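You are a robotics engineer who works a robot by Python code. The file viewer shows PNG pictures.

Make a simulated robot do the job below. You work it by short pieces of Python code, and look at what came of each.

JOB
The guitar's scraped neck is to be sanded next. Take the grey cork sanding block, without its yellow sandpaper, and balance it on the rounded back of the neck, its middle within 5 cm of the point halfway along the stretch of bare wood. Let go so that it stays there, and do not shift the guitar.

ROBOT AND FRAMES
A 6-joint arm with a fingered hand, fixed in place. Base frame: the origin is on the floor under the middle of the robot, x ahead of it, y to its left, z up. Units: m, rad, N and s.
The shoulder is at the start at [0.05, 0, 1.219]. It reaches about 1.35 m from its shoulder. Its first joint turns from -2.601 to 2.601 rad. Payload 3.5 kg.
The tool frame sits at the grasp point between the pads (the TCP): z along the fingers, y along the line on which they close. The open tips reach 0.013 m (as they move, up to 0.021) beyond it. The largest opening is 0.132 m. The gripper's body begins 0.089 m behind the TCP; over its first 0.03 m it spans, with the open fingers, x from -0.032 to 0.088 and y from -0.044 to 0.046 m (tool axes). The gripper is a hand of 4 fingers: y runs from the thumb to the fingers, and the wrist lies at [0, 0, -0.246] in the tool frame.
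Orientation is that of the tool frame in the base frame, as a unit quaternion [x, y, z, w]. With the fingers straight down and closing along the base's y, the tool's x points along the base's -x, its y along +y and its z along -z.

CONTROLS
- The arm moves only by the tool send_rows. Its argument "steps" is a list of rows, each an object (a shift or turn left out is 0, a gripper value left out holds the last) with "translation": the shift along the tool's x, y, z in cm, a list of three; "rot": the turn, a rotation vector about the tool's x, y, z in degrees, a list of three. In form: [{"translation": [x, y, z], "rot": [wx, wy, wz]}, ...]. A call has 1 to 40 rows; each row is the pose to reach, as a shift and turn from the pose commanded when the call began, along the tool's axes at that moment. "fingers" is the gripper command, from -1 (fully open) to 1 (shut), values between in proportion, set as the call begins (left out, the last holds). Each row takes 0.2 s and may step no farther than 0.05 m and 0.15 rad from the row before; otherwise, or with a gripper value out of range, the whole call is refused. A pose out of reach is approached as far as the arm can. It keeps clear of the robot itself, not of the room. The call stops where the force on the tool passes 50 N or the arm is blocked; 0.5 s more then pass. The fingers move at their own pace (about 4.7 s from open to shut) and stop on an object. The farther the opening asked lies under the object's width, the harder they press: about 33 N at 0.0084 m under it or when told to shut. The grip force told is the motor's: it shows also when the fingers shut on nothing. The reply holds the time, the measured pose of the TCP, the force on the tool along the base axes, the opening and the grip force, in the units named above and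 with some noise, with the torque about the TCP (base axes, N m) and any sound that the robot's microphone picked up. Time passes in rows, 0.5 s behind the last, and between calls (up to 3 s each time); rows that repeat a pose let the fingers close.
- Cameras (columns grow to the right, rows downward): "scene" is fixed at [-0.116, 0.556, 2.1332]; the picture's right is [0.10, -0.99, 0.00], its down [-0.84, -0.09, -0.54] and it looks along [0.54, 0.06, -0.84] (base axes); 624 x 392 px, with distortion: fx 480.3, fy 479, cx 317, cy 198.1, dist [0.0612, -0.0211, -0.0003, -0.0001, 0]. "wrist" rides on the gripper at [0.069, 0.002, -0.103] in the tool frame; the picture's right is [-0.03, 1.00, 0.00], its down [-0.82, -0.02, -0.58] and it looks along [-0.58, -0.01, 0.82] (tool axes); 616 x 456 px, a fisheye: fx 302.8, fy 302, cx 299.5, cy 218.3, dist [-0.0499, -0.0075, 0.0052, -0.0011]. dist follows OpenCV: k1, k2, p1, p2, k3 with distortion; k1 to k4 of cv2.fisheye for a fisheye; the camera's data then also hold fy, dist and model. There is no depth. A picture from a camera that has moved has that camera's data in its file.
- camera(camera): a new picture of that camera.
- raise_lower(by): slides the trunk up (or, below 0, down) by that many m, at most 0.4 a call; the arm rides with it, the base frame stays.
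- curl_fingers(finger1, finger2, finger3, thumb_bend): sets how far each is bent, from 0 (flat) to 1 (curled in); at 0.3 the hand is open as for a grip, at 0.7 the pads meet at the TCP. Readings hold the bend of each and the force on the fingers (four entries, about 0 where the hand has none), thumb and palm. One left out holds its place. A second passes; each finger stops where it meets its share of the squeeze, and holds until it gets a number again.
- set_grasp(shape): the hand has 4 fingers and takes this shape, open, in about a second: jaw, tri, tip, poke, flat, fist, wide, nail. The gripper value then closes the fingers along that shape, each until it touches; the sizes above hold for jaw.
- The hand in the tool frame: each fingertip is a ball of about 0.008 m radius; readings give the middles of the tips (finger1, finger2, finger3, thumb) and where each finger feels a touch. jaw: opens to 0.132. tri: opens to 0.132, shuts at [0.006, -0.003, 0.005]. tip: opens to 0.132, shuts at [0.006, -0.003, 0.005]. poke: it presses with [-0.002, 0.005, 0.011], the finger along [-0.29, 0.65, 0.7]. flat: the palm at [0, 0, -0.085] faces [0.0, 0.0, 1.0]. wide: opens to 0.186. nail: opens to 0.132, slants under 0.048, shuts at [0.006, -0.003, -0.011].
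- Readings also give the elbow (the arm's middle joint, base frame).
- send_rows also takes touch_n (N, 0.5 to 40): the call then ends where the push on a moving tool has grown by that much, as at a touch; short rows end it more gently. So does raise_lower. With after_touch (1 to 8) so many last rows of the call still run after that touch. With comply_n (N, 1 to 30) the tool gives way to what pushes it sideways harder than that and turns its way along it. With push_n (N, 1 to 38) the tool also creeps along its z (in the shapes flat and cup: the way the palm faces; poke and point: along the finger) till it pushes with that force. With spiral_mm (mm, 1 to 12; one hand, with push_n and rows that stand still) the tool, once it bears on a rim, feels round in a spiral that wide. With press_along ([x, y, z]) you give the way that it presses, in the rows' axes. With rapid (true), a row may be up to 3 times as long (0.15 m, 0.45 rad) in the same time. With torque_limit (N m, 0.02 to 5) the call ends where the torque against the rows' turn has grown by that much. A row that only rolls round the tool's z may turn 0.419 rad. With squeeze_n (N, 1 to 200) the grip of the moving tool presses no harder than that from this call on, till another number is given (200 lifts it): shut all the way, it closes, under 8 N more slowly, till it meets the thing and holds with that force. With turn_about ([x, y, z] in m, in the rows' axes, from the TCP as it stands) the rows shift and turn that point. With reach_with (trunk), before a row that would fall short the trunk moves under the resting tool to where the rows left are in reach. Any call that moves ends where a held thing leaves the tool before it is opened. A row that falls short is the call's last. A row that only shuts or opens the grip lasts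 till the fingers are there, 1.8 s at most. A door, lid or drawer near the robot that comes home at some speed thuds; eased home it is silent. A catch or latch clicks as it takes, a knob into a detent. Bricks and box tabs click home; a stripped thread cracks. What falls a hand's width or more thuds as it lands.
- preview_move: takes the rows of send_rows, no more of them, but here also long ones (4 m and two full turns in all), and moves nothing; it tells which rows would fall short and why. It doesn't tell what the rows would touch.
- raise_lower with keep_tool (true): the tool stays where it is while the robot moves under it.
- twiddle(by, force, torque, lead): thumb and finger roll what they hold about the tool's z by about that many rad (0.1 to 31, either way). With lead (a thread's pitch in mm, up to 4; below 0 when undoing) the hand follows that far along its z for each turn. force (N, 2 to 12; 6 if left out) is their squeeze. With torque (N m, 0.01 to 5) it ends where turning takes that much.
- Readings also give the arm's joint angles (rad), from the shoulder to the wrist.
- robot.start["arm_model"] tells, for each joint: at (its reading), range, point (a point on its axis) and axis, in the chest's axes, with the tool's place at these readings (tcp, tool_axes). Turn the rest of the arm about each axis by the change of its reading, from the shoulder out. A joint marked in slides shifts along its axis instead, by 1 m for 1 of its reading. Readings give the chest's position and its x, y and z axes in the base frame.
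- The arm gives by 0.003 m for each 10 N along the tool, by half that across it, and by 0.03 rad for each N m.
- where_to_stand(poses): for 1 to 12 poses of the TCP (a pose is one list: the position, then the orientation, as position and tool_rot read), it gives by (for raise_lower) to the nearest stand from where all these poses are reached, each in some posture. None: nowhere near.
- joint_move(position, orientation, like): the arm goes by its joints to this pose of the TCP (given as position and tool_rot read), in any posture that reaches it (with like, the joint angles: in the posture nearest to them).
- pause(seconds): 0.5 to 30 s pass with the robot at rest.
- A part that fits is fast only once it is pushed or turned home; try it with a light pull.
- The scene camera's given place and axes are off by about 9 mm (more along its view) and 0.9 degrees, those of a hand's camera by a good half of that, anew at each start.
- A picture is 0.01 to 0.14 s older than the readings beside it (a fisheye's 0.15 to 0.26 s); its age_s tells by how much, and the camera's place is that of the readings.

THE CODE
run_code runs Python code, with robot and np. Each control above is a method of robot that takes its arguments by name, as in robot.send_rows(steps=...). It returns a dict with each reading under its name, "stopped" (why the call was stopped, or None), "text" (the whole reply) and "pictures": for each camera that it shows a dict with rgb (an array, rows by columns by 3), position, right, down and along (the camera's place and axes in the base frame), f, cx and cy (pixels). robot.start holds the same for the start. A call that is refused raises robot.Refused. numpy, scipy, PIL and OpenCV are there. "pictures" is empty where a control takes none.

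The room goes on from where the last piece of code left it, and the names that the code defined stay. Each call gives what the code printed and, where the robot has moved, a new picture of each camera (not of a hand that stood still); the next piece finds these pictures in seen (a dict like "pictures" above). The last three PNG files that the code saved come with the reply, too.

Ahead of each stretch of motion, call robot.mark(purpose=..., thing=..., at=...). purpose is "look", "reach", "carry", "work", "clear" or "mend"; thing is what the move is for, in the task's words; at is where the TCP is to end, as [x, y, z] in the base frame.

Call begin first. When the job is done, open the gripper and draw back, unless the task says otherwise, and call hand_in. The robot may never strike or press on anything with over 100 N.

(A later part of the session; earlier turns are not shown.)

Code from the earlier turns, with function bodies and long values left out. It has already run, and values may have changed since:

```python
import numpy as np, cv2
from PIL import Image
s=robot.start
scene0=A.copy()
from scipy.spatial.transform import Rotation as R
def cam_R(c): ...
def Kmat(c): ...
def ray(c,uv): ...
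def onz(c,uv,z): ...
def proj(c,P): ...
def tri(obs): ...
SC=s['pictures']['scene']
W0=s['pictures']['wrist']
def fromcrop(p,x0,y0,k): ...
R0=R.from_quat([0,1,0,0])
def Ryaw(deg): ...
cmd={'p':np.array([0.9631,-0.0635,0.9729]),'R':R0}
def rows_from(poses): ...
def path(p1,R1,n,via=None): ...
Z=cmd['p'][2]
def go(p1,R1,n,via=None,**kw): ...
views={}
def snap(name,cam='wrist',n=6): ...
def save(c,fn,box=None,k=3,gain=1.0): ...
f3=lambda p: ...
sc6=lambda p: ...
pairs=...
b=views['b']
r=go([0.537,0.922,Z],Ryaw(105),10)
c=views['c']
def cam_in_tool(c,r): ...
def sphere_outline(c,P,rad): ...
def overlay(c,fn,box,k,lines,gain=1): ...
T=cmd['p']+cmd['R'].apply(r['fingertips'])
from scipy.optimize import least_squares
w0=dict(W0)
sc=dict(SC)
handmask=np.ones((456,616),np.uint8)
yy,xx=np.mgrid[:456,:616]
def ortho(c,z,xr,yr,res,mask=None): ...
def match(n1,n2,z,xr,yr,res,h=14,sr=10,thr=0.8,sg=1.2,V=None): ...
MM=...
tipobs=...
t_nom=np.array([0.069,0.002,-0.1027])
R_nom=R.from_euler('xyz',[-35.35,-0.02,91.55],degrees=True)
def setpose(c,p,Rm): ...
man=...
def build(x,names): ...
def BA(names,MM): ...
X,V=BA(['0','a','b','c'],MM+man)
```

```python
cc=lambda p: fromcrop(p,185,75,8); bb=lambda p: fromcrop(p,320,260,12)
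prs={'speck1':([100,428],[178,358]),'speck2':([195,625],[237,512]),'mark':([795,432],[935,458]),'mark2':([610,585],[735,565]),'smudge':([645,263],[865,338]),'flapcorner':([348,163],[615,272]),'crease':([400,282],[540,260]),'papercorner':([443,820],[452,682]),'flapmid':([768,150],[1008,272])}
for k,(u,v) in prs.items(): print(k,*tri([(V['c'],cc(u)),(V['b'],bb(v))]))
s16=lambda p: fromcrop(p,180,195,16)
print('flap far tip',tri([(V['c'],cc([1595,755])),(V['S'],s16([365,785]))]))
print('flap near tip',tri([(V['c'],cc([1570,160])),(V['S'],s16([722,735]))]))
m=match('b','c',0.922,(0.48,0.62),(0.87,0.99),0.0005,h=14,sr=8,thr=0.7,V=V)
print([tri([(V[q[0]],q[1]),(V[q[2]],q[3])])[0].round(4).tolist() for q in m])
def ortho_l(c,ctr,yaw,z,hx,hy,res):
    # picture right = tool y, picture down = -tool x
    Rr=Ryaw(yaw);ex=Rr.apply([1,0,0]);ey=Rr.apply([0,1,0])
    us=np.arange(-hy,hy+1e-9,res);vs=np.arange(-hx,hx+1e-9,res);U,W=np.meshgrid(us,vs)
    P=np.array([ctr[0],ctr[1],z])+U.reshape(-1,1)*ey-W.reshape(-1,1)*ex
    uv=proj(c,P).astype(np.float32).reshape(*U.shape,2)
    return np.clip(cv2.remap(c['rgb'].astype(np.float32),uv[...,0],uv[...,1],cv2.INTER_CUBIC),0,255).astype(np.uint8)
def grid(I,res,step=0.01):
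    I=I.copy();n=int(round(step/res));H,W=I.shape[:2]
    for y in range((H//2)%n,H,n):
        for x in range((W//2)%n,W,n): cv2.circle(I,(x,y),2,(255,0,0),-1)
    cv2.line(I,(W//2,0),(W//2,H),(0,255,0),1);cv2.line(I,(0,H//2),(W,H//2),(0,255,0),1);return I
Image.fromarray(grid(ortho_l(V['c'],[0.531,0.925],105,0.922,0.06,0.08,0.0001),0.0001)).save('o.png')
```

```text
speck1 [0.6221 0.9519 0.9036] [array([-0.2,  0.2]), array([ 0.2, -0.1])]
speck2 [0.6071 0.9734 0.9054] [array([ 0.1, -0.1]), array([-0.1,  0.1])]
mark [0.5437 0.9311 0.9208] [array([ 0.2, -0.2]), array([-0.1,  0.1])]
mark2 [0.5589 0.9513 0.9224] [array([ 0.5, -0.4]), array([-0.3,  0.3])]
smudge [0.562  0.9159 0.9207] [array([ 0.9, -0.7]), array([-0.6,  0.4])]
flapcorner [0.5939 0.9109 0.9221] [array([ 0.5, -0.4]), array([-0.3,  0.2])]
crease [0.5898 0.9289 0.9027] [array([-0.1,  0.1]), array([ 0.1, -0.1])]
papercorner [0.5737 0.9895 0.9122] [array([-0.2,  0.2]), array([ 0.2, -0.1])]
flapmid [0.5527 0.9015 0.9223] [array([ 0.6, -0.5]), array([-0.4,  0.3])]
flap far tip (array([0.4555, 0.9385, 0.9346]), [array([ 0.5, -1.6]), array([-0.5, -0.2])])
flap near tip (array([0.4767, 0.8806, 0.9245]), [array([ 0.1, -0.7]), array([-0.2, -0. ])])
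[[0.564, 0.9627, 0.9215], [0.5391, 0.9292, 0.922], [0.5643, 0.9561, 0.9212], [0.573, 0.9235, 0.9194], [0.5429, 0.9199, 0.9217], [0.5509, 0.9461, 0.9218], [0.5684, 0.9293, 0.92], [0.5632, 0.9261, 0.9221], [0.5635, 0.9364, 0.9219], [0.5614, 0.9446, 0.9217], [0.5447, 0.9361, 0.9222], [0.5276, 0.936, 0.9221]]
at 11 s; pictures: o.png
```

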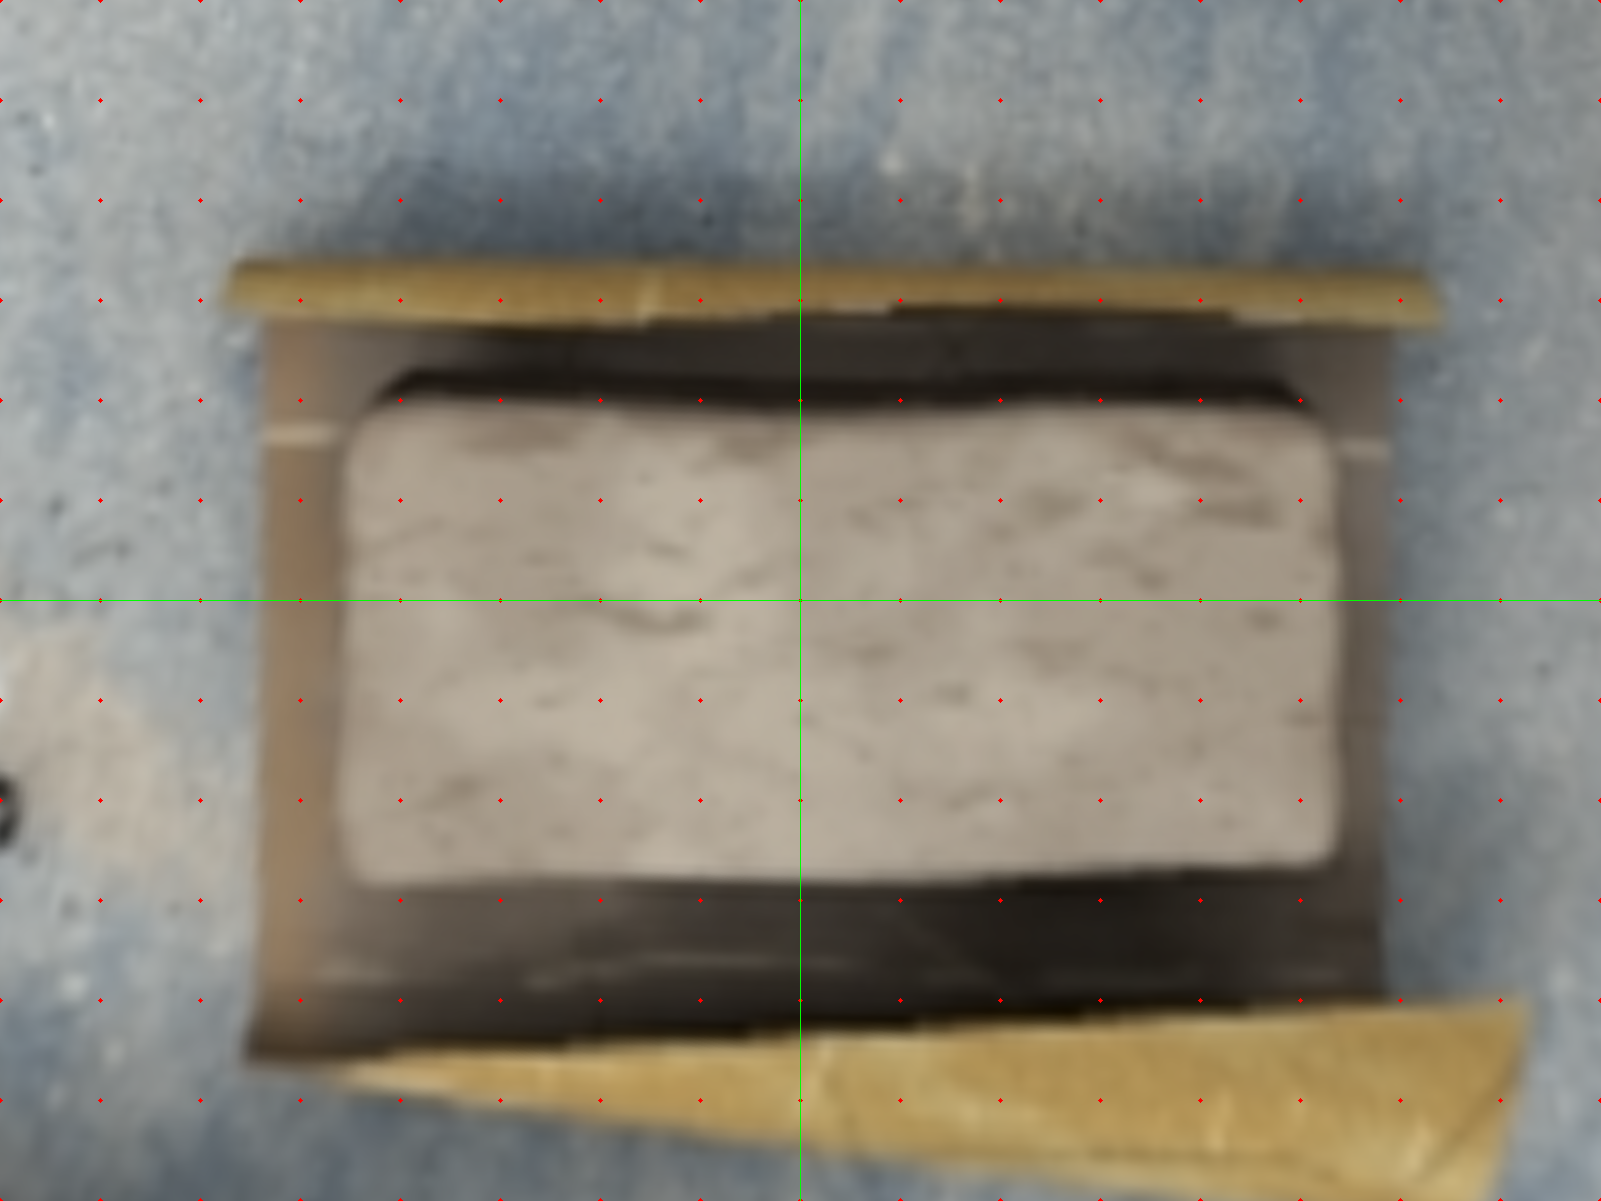

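```python
Rg=Ryaw(105);ex=Rg.apply([1,0,0]);ey=Rg.apply([0,1,0])
Bc=np.array([0.531,0.925,0.922])+0.0041*ey-0.0041*ex; print(Bc)
G=Bc+0.0005*ex
robot.mark(purpose='reach',thing='grey cork sanding block',at=[G[0],G[1],0.924])
fv=lambda w: 1-2*w/0.132
r=go([G[0],G[1],Z],Rg,3,fingers=fv(0.116))
def rl(by,**kw):
    r=robot.raise_lower(by=by,**kw)
    if r['stopped'] is None: cmd['p']=cmd['p']+[0,0,by]
    else: print('STOPPED',r['stopped'])
    print(r['text']);return r
r=rl(-0.092)
c=snap('d'); save(c,'d.png')
```

```text
[0.526  0.9279 0.922 ]
clock: 12.3
position: [0.5258, 0.9265, 1.0524]
tool_rot: [0.792, -0.611, -0.001, -0.001]
wrist_force: [0.9, 0.4, 0.1]
wrist_torque: [-0.01, 0.03, 0.02]
grip_width: 0.111
grasp_force: 0.0
shape: jaw
bend: [0.44, 0.44, 0.44, 0.36]
finger forces: [0.0, 0.0, 0.0, 0.0, 0.0, 0.0]
fingertips: [[0.0179, 0.0502, 0.0081], [-0.0188, 0.0516, 0.0085], [-0.0184, -0.051, 0.0075], [0.0185, -0.0568, 0.0074]]
joint angles: [-1.096, 0.0, 0.264, 0.297, 0.0, -1.569, -2.304]
elbow: [0.4806, 0.8374, 1.2978]
joints allow a turn about the tool's z of: [5.236, -0.698]
trunk travel left (down, up): [-0.964, 0.006]
chest position: [-0.0002, -0.001, 1.2998]
chest axes: [[1.0, 0.0, 0.0], [0.0, 1.0, 0.0], [0.0, 0.0, 1.0]]
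clock: 13.6
position: [0.5261, 0.9264, 0.96]
tool_rot: [0.792, -0.611, -0.001, -0.001]
wrist_force: [-0.7, 1.4, -1.0]
wrist_torque: [0.03, 0.03, -0.03]
grip_width: 0.1146
grasp_force: 0.1
shape: jaw
bend: [0.35, 0.35, 0.35, 0.36]
finger forces: [0.0, 0.0, 0.1, 0.1, 0.0, 0.0]
fingertips: [[0.0175, 0.0657, 0.0062], [-0.0176, 0.0664, 0.0064], [-0.0184, -0.0663, 0.0066], [0.0175, -0.0668, 0.0052]]
joint angles: [-1.096, 0.0, 0.264, 0.297, 0.0, -1.569, -2.304]
elbow: [0.4816, 0.8351, 1.2056]
trunk travel left (down, up): [-0.872, 0.098]
chest position: [0.0006, 0.0002, 1.2066]
chest axes: [[1.0, 0.0, -0.0002], [0.0, 1.0, -0.0003], [0.0002, 0.0003, 1.0]]
at 14 s; pictures: scene, wrist, d.png
```

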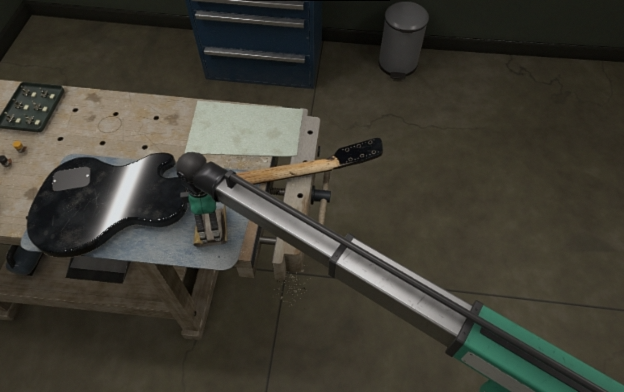

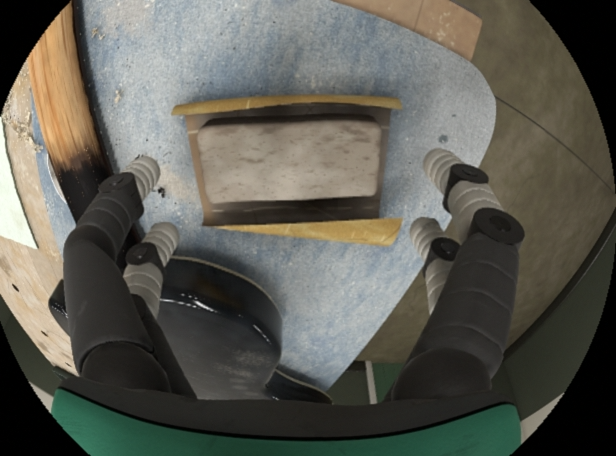

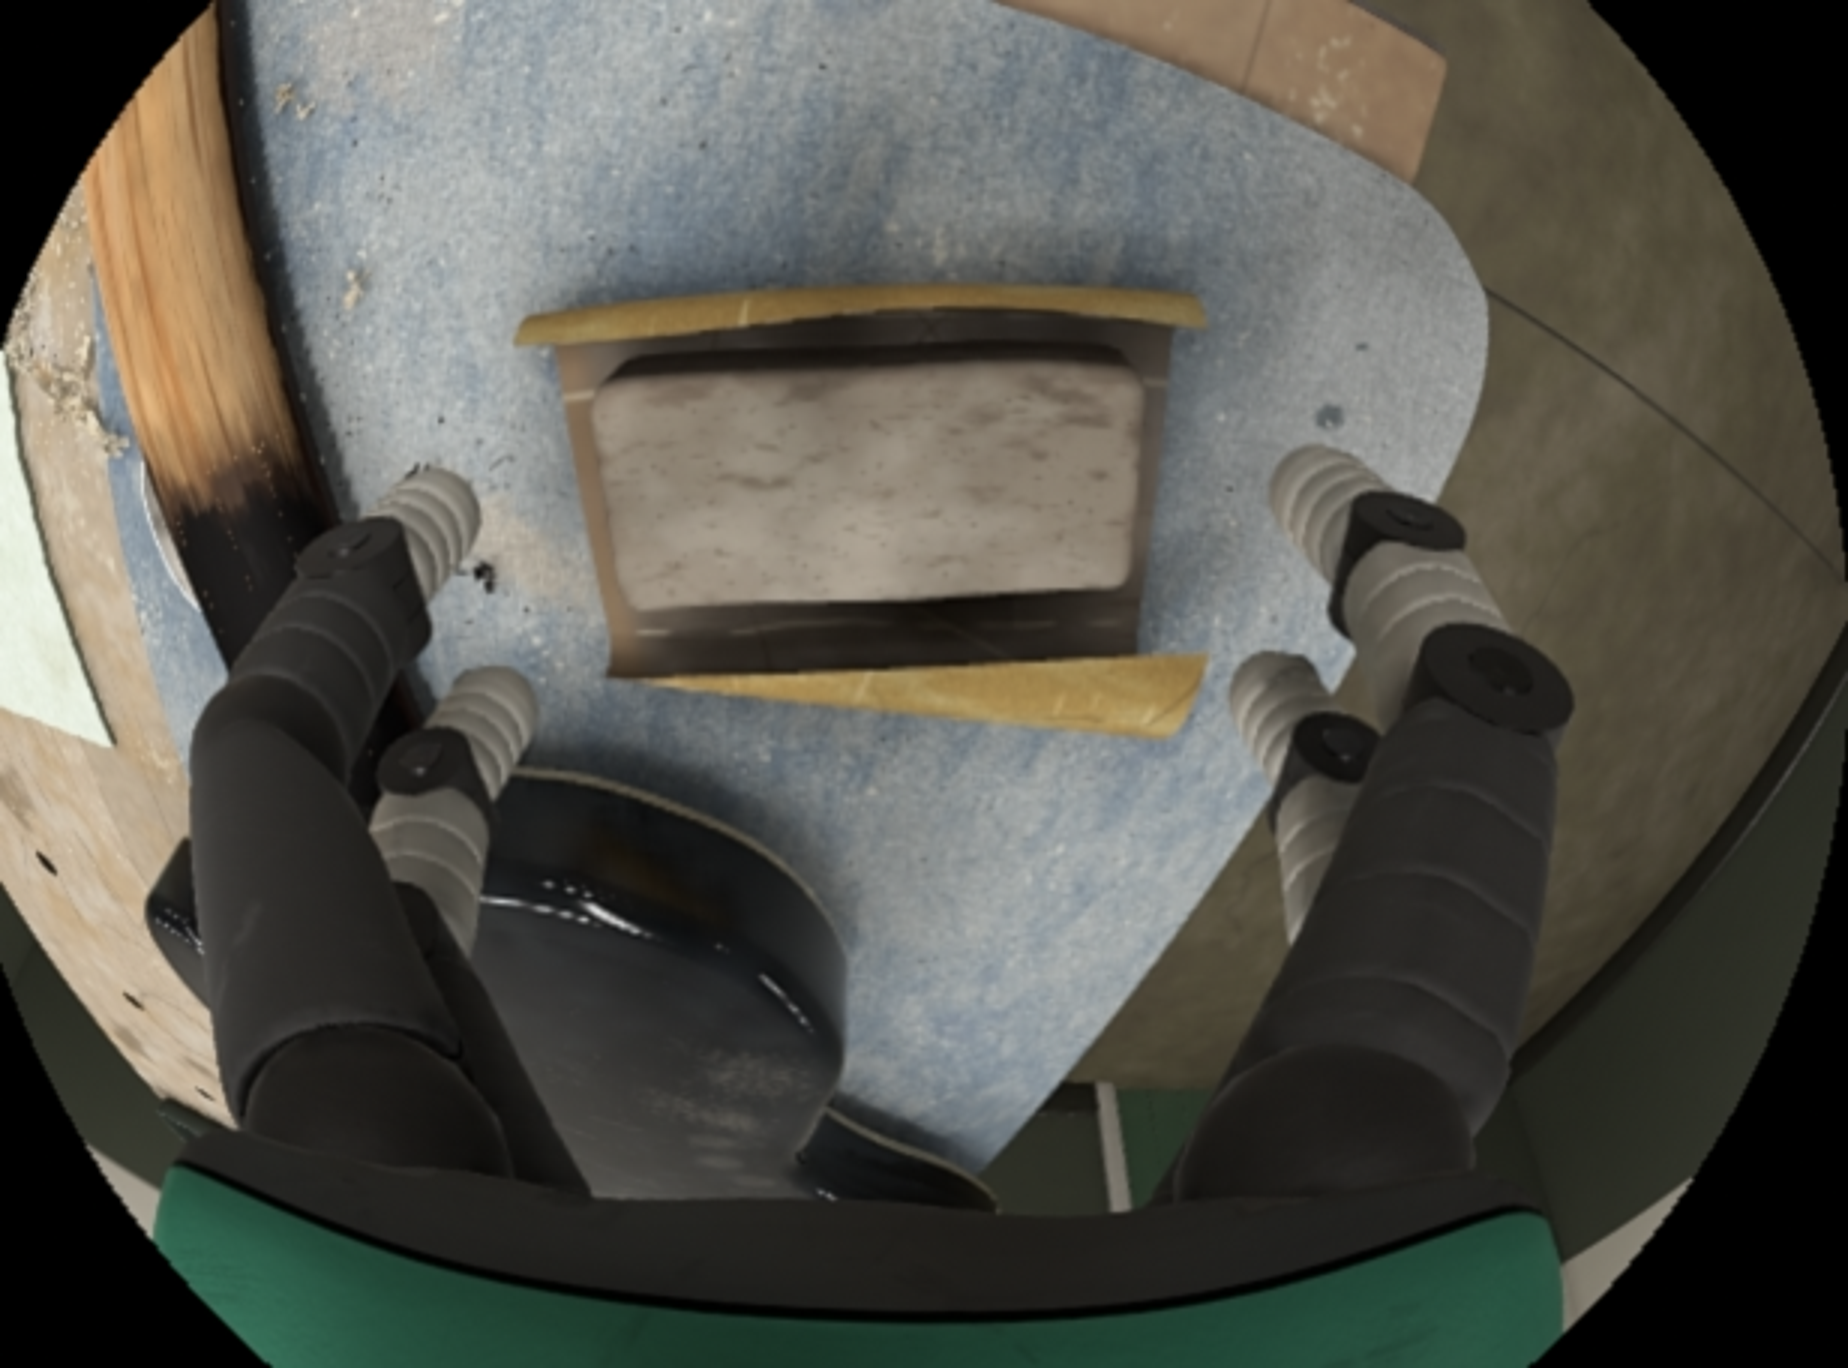

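```python
mk=handmask.copy()
cv2.fillPoly(mk,[np.array([[58,380],[56,235],[92,175],[135,148],[168,165],[165,215],[187,230],[170,330]]),np.array([[425,320],[402,225],[432,205],[416,150],[445,140],[495,165],[532,230],[522,320]])],0)
views['d']['mask']=mk
V=build(np.r_[X,np.zeros(6)],['0','a','b','c','d'])
m1=match('c','d',0.902,(0.4,0.75),(0.75,1.1),0.0006,V=V,sr=6)
m2=match('c','d',0.922,(0.46,0.60),(0.88,0.98),0.0005,V=V,sr=6)
m3=match('b','d',0.902,(0.4,0.8),(0.75,1.1),0.0008,V=V,sr=6)
print(len(m1),len(m2),len(m3))
MM2=MM+man+m+m1+m2+m3
X,V=BA(['0','a','b','c','d'],MM2)
for mm in (m1,m2,m3): print(np.percentile([tri([(V[q[0]],q[1]),(V[q[2]],q[3])])[0][2] for q in mm],[10,30,50,70,90]))
print('crease',tri([(V['d'],f3([566,399])),(V['b'],bb([540,260]))]))
print('fartip',tri([(V['d'],f3([1210,653])),(V['c'],cc([1595,755])),(V['S'],s16([365,785]))]))
Image.fromarray(grid(ortho_l(V['d'],cmd['p'],105,0.922,0.06,0.08,0.0001),0.0001)).save('o.png')
```

```text
65 0 10
0 a True 84 0.06
S a True 5 0.1
S 0 True 1 0.07
b c False 47 0.12
a b False 11 0.56
S b False 8 0.29
S c False 10 0.25
a S False 8 0.1
b a False 2 0.19
b S False 1 0.33
c d False 65 0.1
b d False 10 0.45
tip [ 0.2103  0.4541  0.4212  0.5974  0.4258 -0.0962]
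tip [-0.0568 -0.3789  0.2001  0.4668  0.1901]
tip [-0.6749  0.0132  0.5076  0.7969  0.8237  0.3657]
tip [ 0.2683 -0.0274 -0.8317 -1.3214 -1.4544 -0.6867]
x [  0.5599   3.7579  -2.8223  -1.5533   4.4314  -2.4294 -12.3251  -1.981
   8.8098  -4.7613  -2.0532   6.2047   0.2128]
sd [0.3125 0.2818 0.7032 0.8872 0.926  1.0095 2.3614 2.3769 2.9554 1.367
 1.1947 1.2926 0.3218]
[[ 0.4297  0.519  -0.3656 -0.2445 -2.4337  1.9357]
 [-0.6804 -0.6256  0.3653 -1.2111  1.6945 -2.8248]
 [ 0.2605 -0.1855 -0.7079 -0.8051 -0.2408 -0.3585]
 [ 1.326  -0.5559 -0.7806 -0.1296 -1.3161  2.212 ]
 [-1.2876  0.8557  1.549  -0.1608 -0.0567 -1.1633]]
[0.8942 0.8953 0.8964 0.9048 0.9118]
Traceback (most recent call last):
  File "code15", line 12, in <module>
    for mm in (m1,m2,m3): print(np.percentile([tri([(V[q[0]],q[1]),(V[q[2]],q[3])])[0][2] for q in mm],[10,30,50,70,90]))
                                ~~~~~~~~~~~~~^^^^^^^^^^^^^^^^^^^^^^^^^^^^^^^^^^^^^^^^^^^^^^^^^^^^^^^^^^^^^^^^^^^^^^^^^^^
IndexError: index -1 is out of bounds for axis 0 with size 0
at 14 s; pictures: none, as the robot has not moved
```

```python
X0=X.copy();X0[13:]=0
Vn=build(X0,['0','a','b','c','d'])
print(cmd['p'],views['d']['position'],Vn['d']['position'])
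Ic=grid(ortho_l(Vn['c'],cmd['p'],105,0.922,0.06,0.11,0.00015),0.00015,0.0105)
Id=grid(ortho_l(Vn['d'],cmd['p'],105,0.922,0.06,0.11,0.00015),0.00015,0.0105)
Image.fromarray(np.vstack([Ic,Id])).save('o.png')
d2=snap('d2'); print(np.abs(d2['rgb']-views['d']['rgb']).mean(), d2['position'],d2['age_s'])
print(np.abs(seen['wrist']['rgb']-views['d']['rgb']).mean(),seen['wrist']['position'])
```

```text
[0.5261 0.9274 0.9609] [0.543  0.8586 1.062 ] [0.5385 0.8587 1.0664]
4.257862142730564 [0.543  0.8586 1.062 ] 0.164
5.961371033328271 [0.543  0.8586 1.062 ]
at 14 s; pictures: o.png
```

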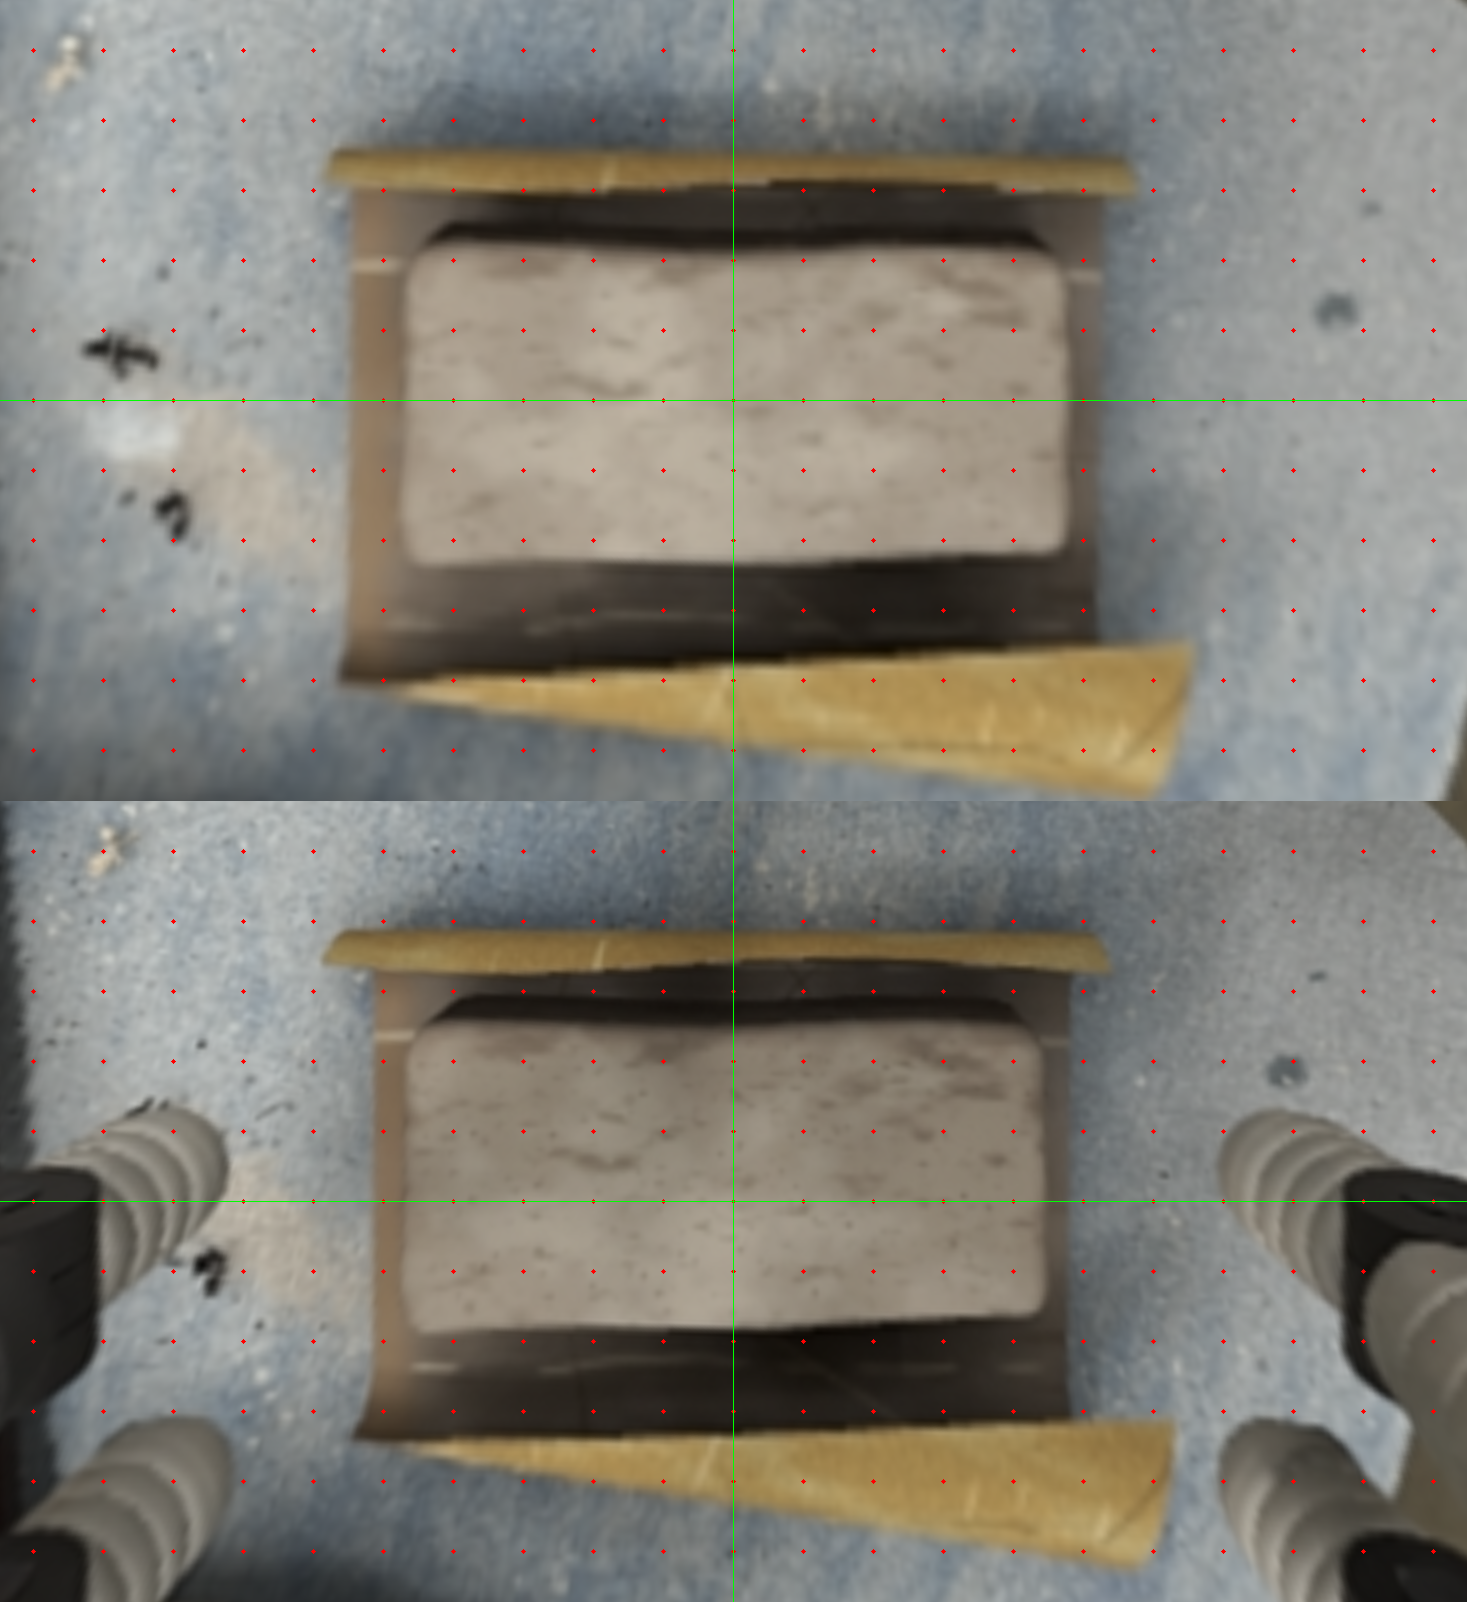

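```python
views['d_old']=views['d'];views['d']=views['d2'];views['d']['mask']=mk
Vn=build(X0,['0','a','b','c','d'])
m1=match('c','d',0.902,(0.4,0.75),(0.75,1.1),0.0006,V=Vn,sr=8)
m2=match('c','d',0.922,(0.46,0.60),(0.88,0.98),0.0005,V=Vn,sr=8)
m3=match('b','d',0.902,(0.4,0.8),(0.75,1.1),0.0008,V=Vn,sr=6)
print(len(m1),len(m2),len(m3))
MM2=MM+man+m+m1+m2+m3
X,V=BA(['0','a','b','c','d'],MM2)
for mm in (m,m1,m2,m3):
    if mm: print(np.percentile([tri([(V[q[0]],q[1]),(V[q[2]],q[3])])[0][2] for q in mm],[10,30,50,70,90]))
Image.fromarray(grid(ortho_l(V['d'],cmd['p'],105,0.922,0.06,0.08,0.0001),0.0001)).save('o.png')
```

```text
78 10 11
0 a True 84 0.06
S a True 5 0.1
S 0 True 1 0.07
b c False 47 0.13
a b False 11 0.57
S b False 8 0.29
S c False 10 0.23
a S False 8 0.1
b a False 2 0.18
b S False 1 0.34
c d False 88 0.09
b d False 11 0.48
tip [ 0.2173  0.4607  0.426   0.5995  0.4256 -0.0989]
tip [-0.05   -0.374   0.2021  0.4658  0.1869]
tip [-0.675   0.0104  0.5032  0.792   0.8191  0.3622]
tip [ 0.2713 -0.0261 -0.8328 -1.3245 -1.4584 -0.6901]
x [  0.5604   3.7678  -2.8253  -1.5321   4.4386  -2.3397 -12.3723  -1.908
   8.808   -4.8795  -2.0825   6.2898   0.2123]
sd [0.3125 0.2818 0.703  0.8872 0.9255 1.0094 2.3595 2.3743 2.9497 1.3642
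 1.1937 1.2899 0.3217]
[[ 0.4274  0.5171 -0.3599 -0.2349 -2.4472  1.9564]
 [-0.6739 -0.6234  0.3641 -1.2139  1.696  -2.8009]
 [ 0.2792 -0.1936 -0.6927 -0.8441 -0.3178 -0.1474]
 [ 1.3903 -0.6279 -0.9125 -0.0304 -1.3747  2.8639]
 [-1.3747  0.9352  1.6625 -0.2258  0.0659 -2.0808]]
[0.9199 0.9213 0.9216 0.9218 0.9219]
[0.8935 0.8944 0.8952 0.8992 0.9134]
[0.9006 0.9127 0.9138 0.9139 0.9142]
[0.8995 0.8999 0.9001 0.9004 0.901 ]
at 14 s; pictures: o.png
```

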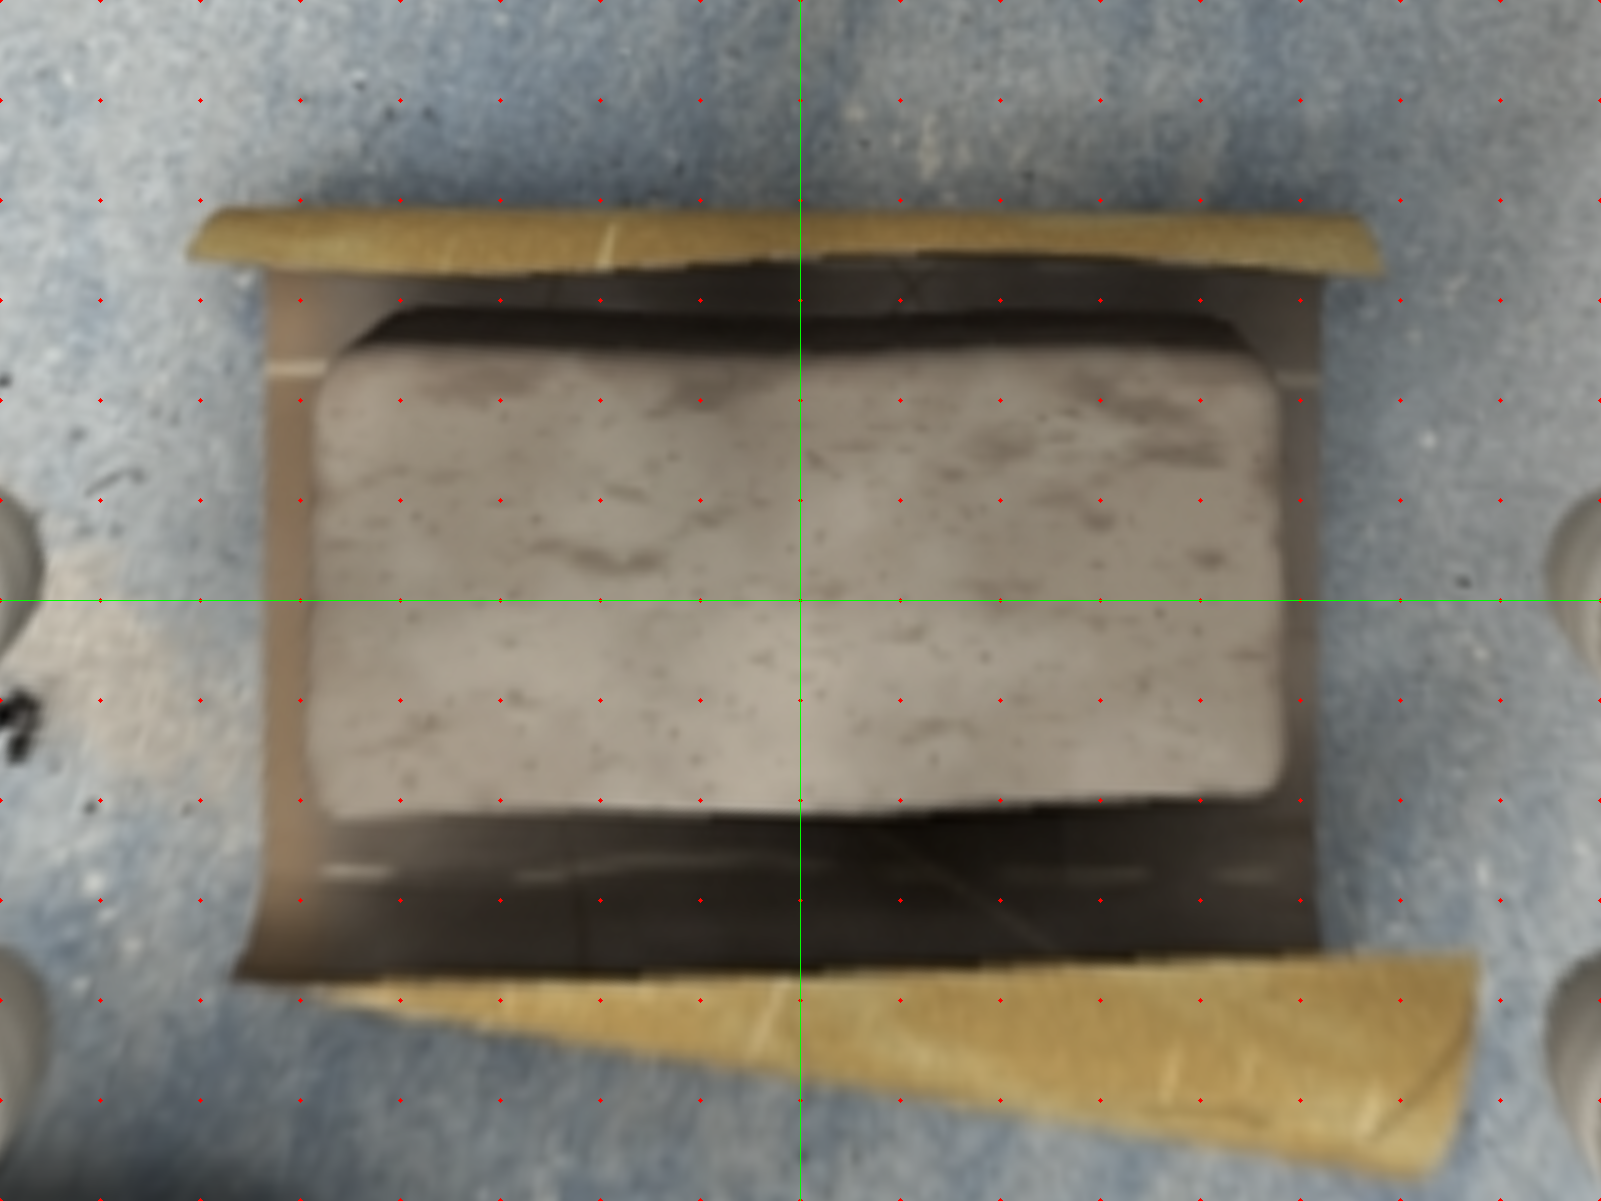

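```python
r=robot.pause(seconds=0.5);print(r['text'])
views['d_old']=views['d']
snap('d');views['d']['mask']=mk
Vn=build(X0,['0','a','b','c','d'])
m1=match('c','d',0.902,(0.4,0.75),(0.75,1.1),0.0006,V=Vn,sr=8)
m2=match('c','d',0.922,(0.46,0.60),(0.88,0.98),0.0005,V=Vn,sr=9)
m3=match('b','d',0.902,(0.4,0.8),(0.75,1.1),0.0008,V=Vn,sr=6)
print(len(m1),len(m2),len(m3))
MM2=MM+man+m+m1+m2+m3
X,V=BA(['0','a','b','c','d'],MM2)
for mm in (m,m1,m2,m3):
    if mm: print(np.percentile([tri([(V[q[0]],q[1]),(V[q[2]],q[3])])[0][2] for q in mm],[10,30,50,70,90]))
Image.fromarray(grid(ortho_l(Vn['d'],cmd['p'],105,0.922,0.06,0.08,0.0001),0.0001)).save('o.png')
```

```text
clock: 14.2
position: [0.5259, 0.9274, 0.9619]
tool_rot: [0.792, -0.611, -0.001, -0.001]
wrist_force: [-0.4, -0.2, -0.1]
mean force: [-0.21, 0.2, 0.25]
wrist_torque: [-0.02, -0.04, -0.01]
grip_width: 0.1146
grasp_force: 0.0
shape: jaw
bend: [0.35, 0.35, 0.35, 0.36]
finger forces: [0.0, 0.1, 0.1, 0.0, 0.0, 0.0]
fingertips: [[0.0175, 0.0657, 0.0062], [-0.0176, 0.0664, 0.0064], [-0.0184, -0.0663, 0.0066], [0.0175, -0.0668, 0.0052]]
joint angles: [-1.096, 0.0, 0.264, 0.297, 0.0, -1.569, -2.304]
elbow: [0.4827, 0.8387, 1.2074]
trunk travel left (down, up): [-0.872, 0.098]
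chest position: [0.0004, 0.0005, 1.2075]
chest axes: [[1.0, 0.0, 0.0], [0.0, 1.0, 0.0], [0.0, 0.0, 1.0]]
144 31 23
0 a True 84 0.06
S a True 5 0.1
S 0 True 1 0.07
b c False 47 0.09
a b False 11 0.62
S b False 8 0.29
S c False 10 0.18
a S False 8 0.1
b a False 2 0.18
b S False 1 0.32
c d False 175 0.07
b d False 23 0.05
tip [ 0.2647  0.4978  0.4443  0.5957  0.4046 -0.1348]
tip [-0.0075 -0.3521  0.2002  0.4441  0.1522]
tip [-0.6871  0.0005  0.4991  0.7945  0.8272  0.376 ]
tip [ 0.2701 -0.0353 -0.8484 -1.3403 -1.4678 -0.6871]
x [  0.6441   3.7426  -2.8337  -1.7357   4.0062  -2.1922 -12.7101  -1.6816
   9.0701  -4.6361  -2.1632   6.0531   0.2106]
sd [0.3118 0.2806 0.7019 0.8807 0.9141 0.9896 2.3591 2.3642 2.9393 1.3528
 1.1957 1.2811 0.3213]
[[ 0.3749  0.5457 -0.3916 -0.184  -2.1107  2.0251]
 [-0.6763 -0.6347  0.4485 -1.2512  1.4145 -2.724 ]
 [ 0.1259  0.2013 -0.4051 -0.5928 -0.1756  0.1641]
 [ 1.3809 -0.7782  0.139  -0.1219 -0.5991  3.8561]
 [-1.1557  0.6726  0.279  -0.0376 -0.5071 -3.558 ]]
[0.9207 0.922  0.9223 0.9225 0.9227]
[0.9015 0.9023 0.9026 0.9032 0.9158]
[0.9204 0.9216 0.9223 0.9226 0.9229]
[0.8987 0.9007 0.902  0.9021 0.9025]
at 14 s; pictures: scene, wrist, o.png
```

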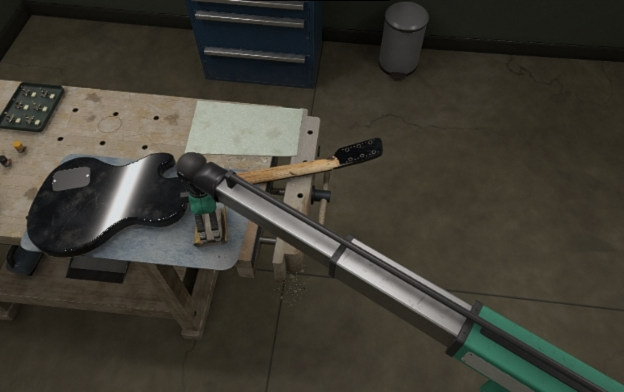

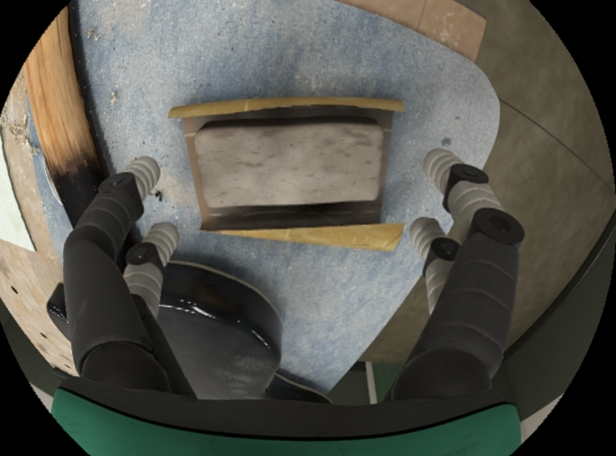

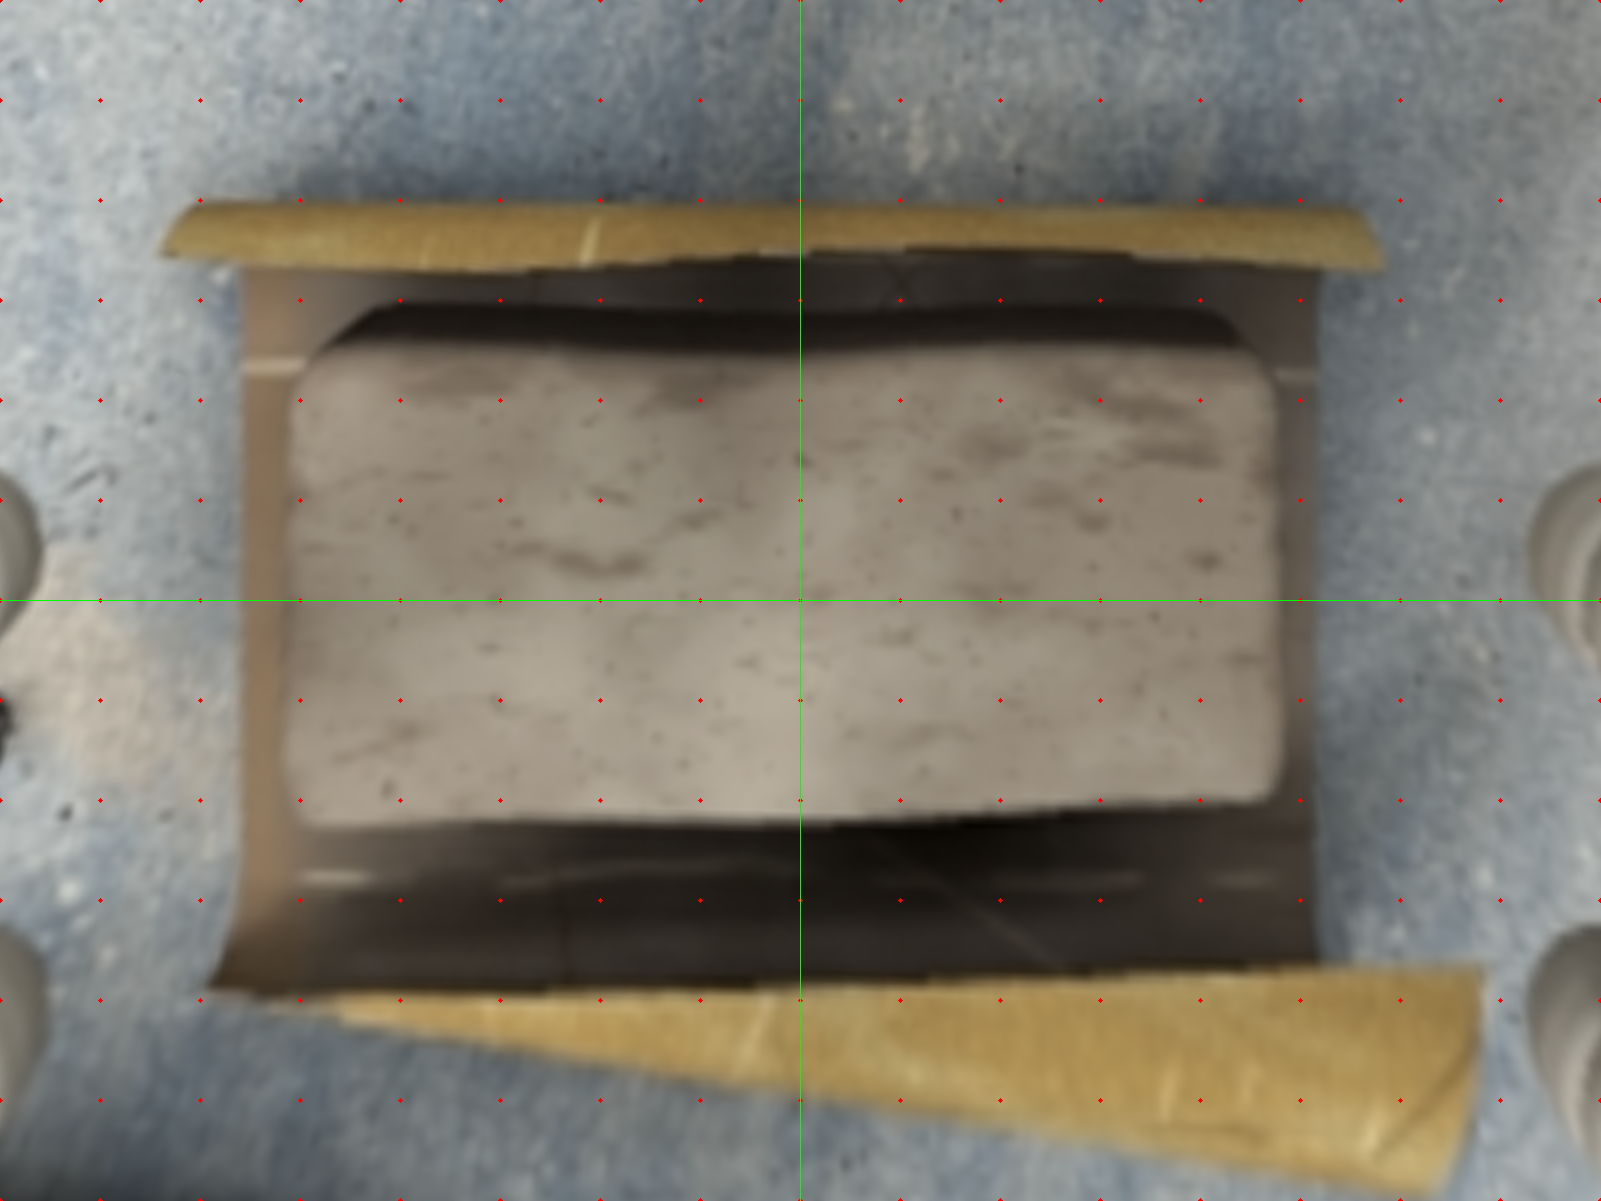

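```python
G=cmd['p']+0.0018*ex-0.0015*ey
robot.mark(purpose='reach',thing='grey cork sanding block',at=[G[0],G[1],0.9205])
r=go(G,Rg,1)
r=rl(0.9205-cmd['p'][2],touch_n=4)
c=snap('e'); save(c,'e.png')
```

```text
clock: 14.6
position: [0.5272, 0.9254, 0.9612]
tool_rot: [0.792, -0.611, -0.001, -0.001]
wrist_force: [-0.3, -0.6, -0.3]
wrist_torque: [-0.02, -0.01, 0.03]
grip_width: 0.1146
grasp_force: 0.1
shape: jaw
bend: [0.35, 0.35, 0.35, 0.36]
finger forces: [0.0, 0.0, 0.0, 0.0, 0.0, 0.0]
fingertips: [[0.0175, 0.0657, 0.0062], [-0.0176, 0.0664, 0.0064], [-0.0184, -0.0663, 0.0066], [0.0175, -0.0668, 0.0052]]
joint angles: [-1.094, 0.0, 0.264, 0.297, 0.0, -1.569, -2.306]
elbow: [0.4818, 0.8359, 1.2076]
joints allow a turn about the tool's z of: [5.236, -0.698]
trunk travel left (down, up): [-0.872, 0.098]
chest position: [0.0005, 0.0005, 1.2075]
chest axes: [[1.0, 0.0, -0.0001], [0.0, 1.0, 0.0], [0.0001, 0.0, 1.0]]
clock: 17.7
position: [0.5272, 0.9247, 0.9194]
tool_rot: [0.792, -0.611, -0.001, -0.001]
wrist_force: [-0.3, -0.5, -0.2]
wrist_torque: [0.0, -0.01, 0.01]
grip_width: 0.1146
grasp_force: 0.1
shape: jaw
bend: [0.35, 0.35, 0.35, 0.36]
finger forces: [0.1, 0.0, 0.0, 0.0, 0.1, 0.0]
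fingertips: [[0.0175, 0.0657, 0.0062], [-0.0176, 0.0664, 0.0064], [-0.0184, -0.0663, 0.0066], [0.0175, -0.0668, 0.0052]]
joint angles: [-1.094, 0.0, 0.264, 0.297, 0.0, -1.569, -2.306]
elbow: [0.4815, 0.8362, 1.1671]
trunk travel left (down, up): [-0.832, 0.138]
chest position: [-0.0002, 0.0001, 1.1667]
chest axes: [[1.0, 0.0, 0.0], [0.0, 1.0, 0.0], [0.0, 0.0, 1.0]]
at 18 s; pictures: scene, wrist, e.png
```

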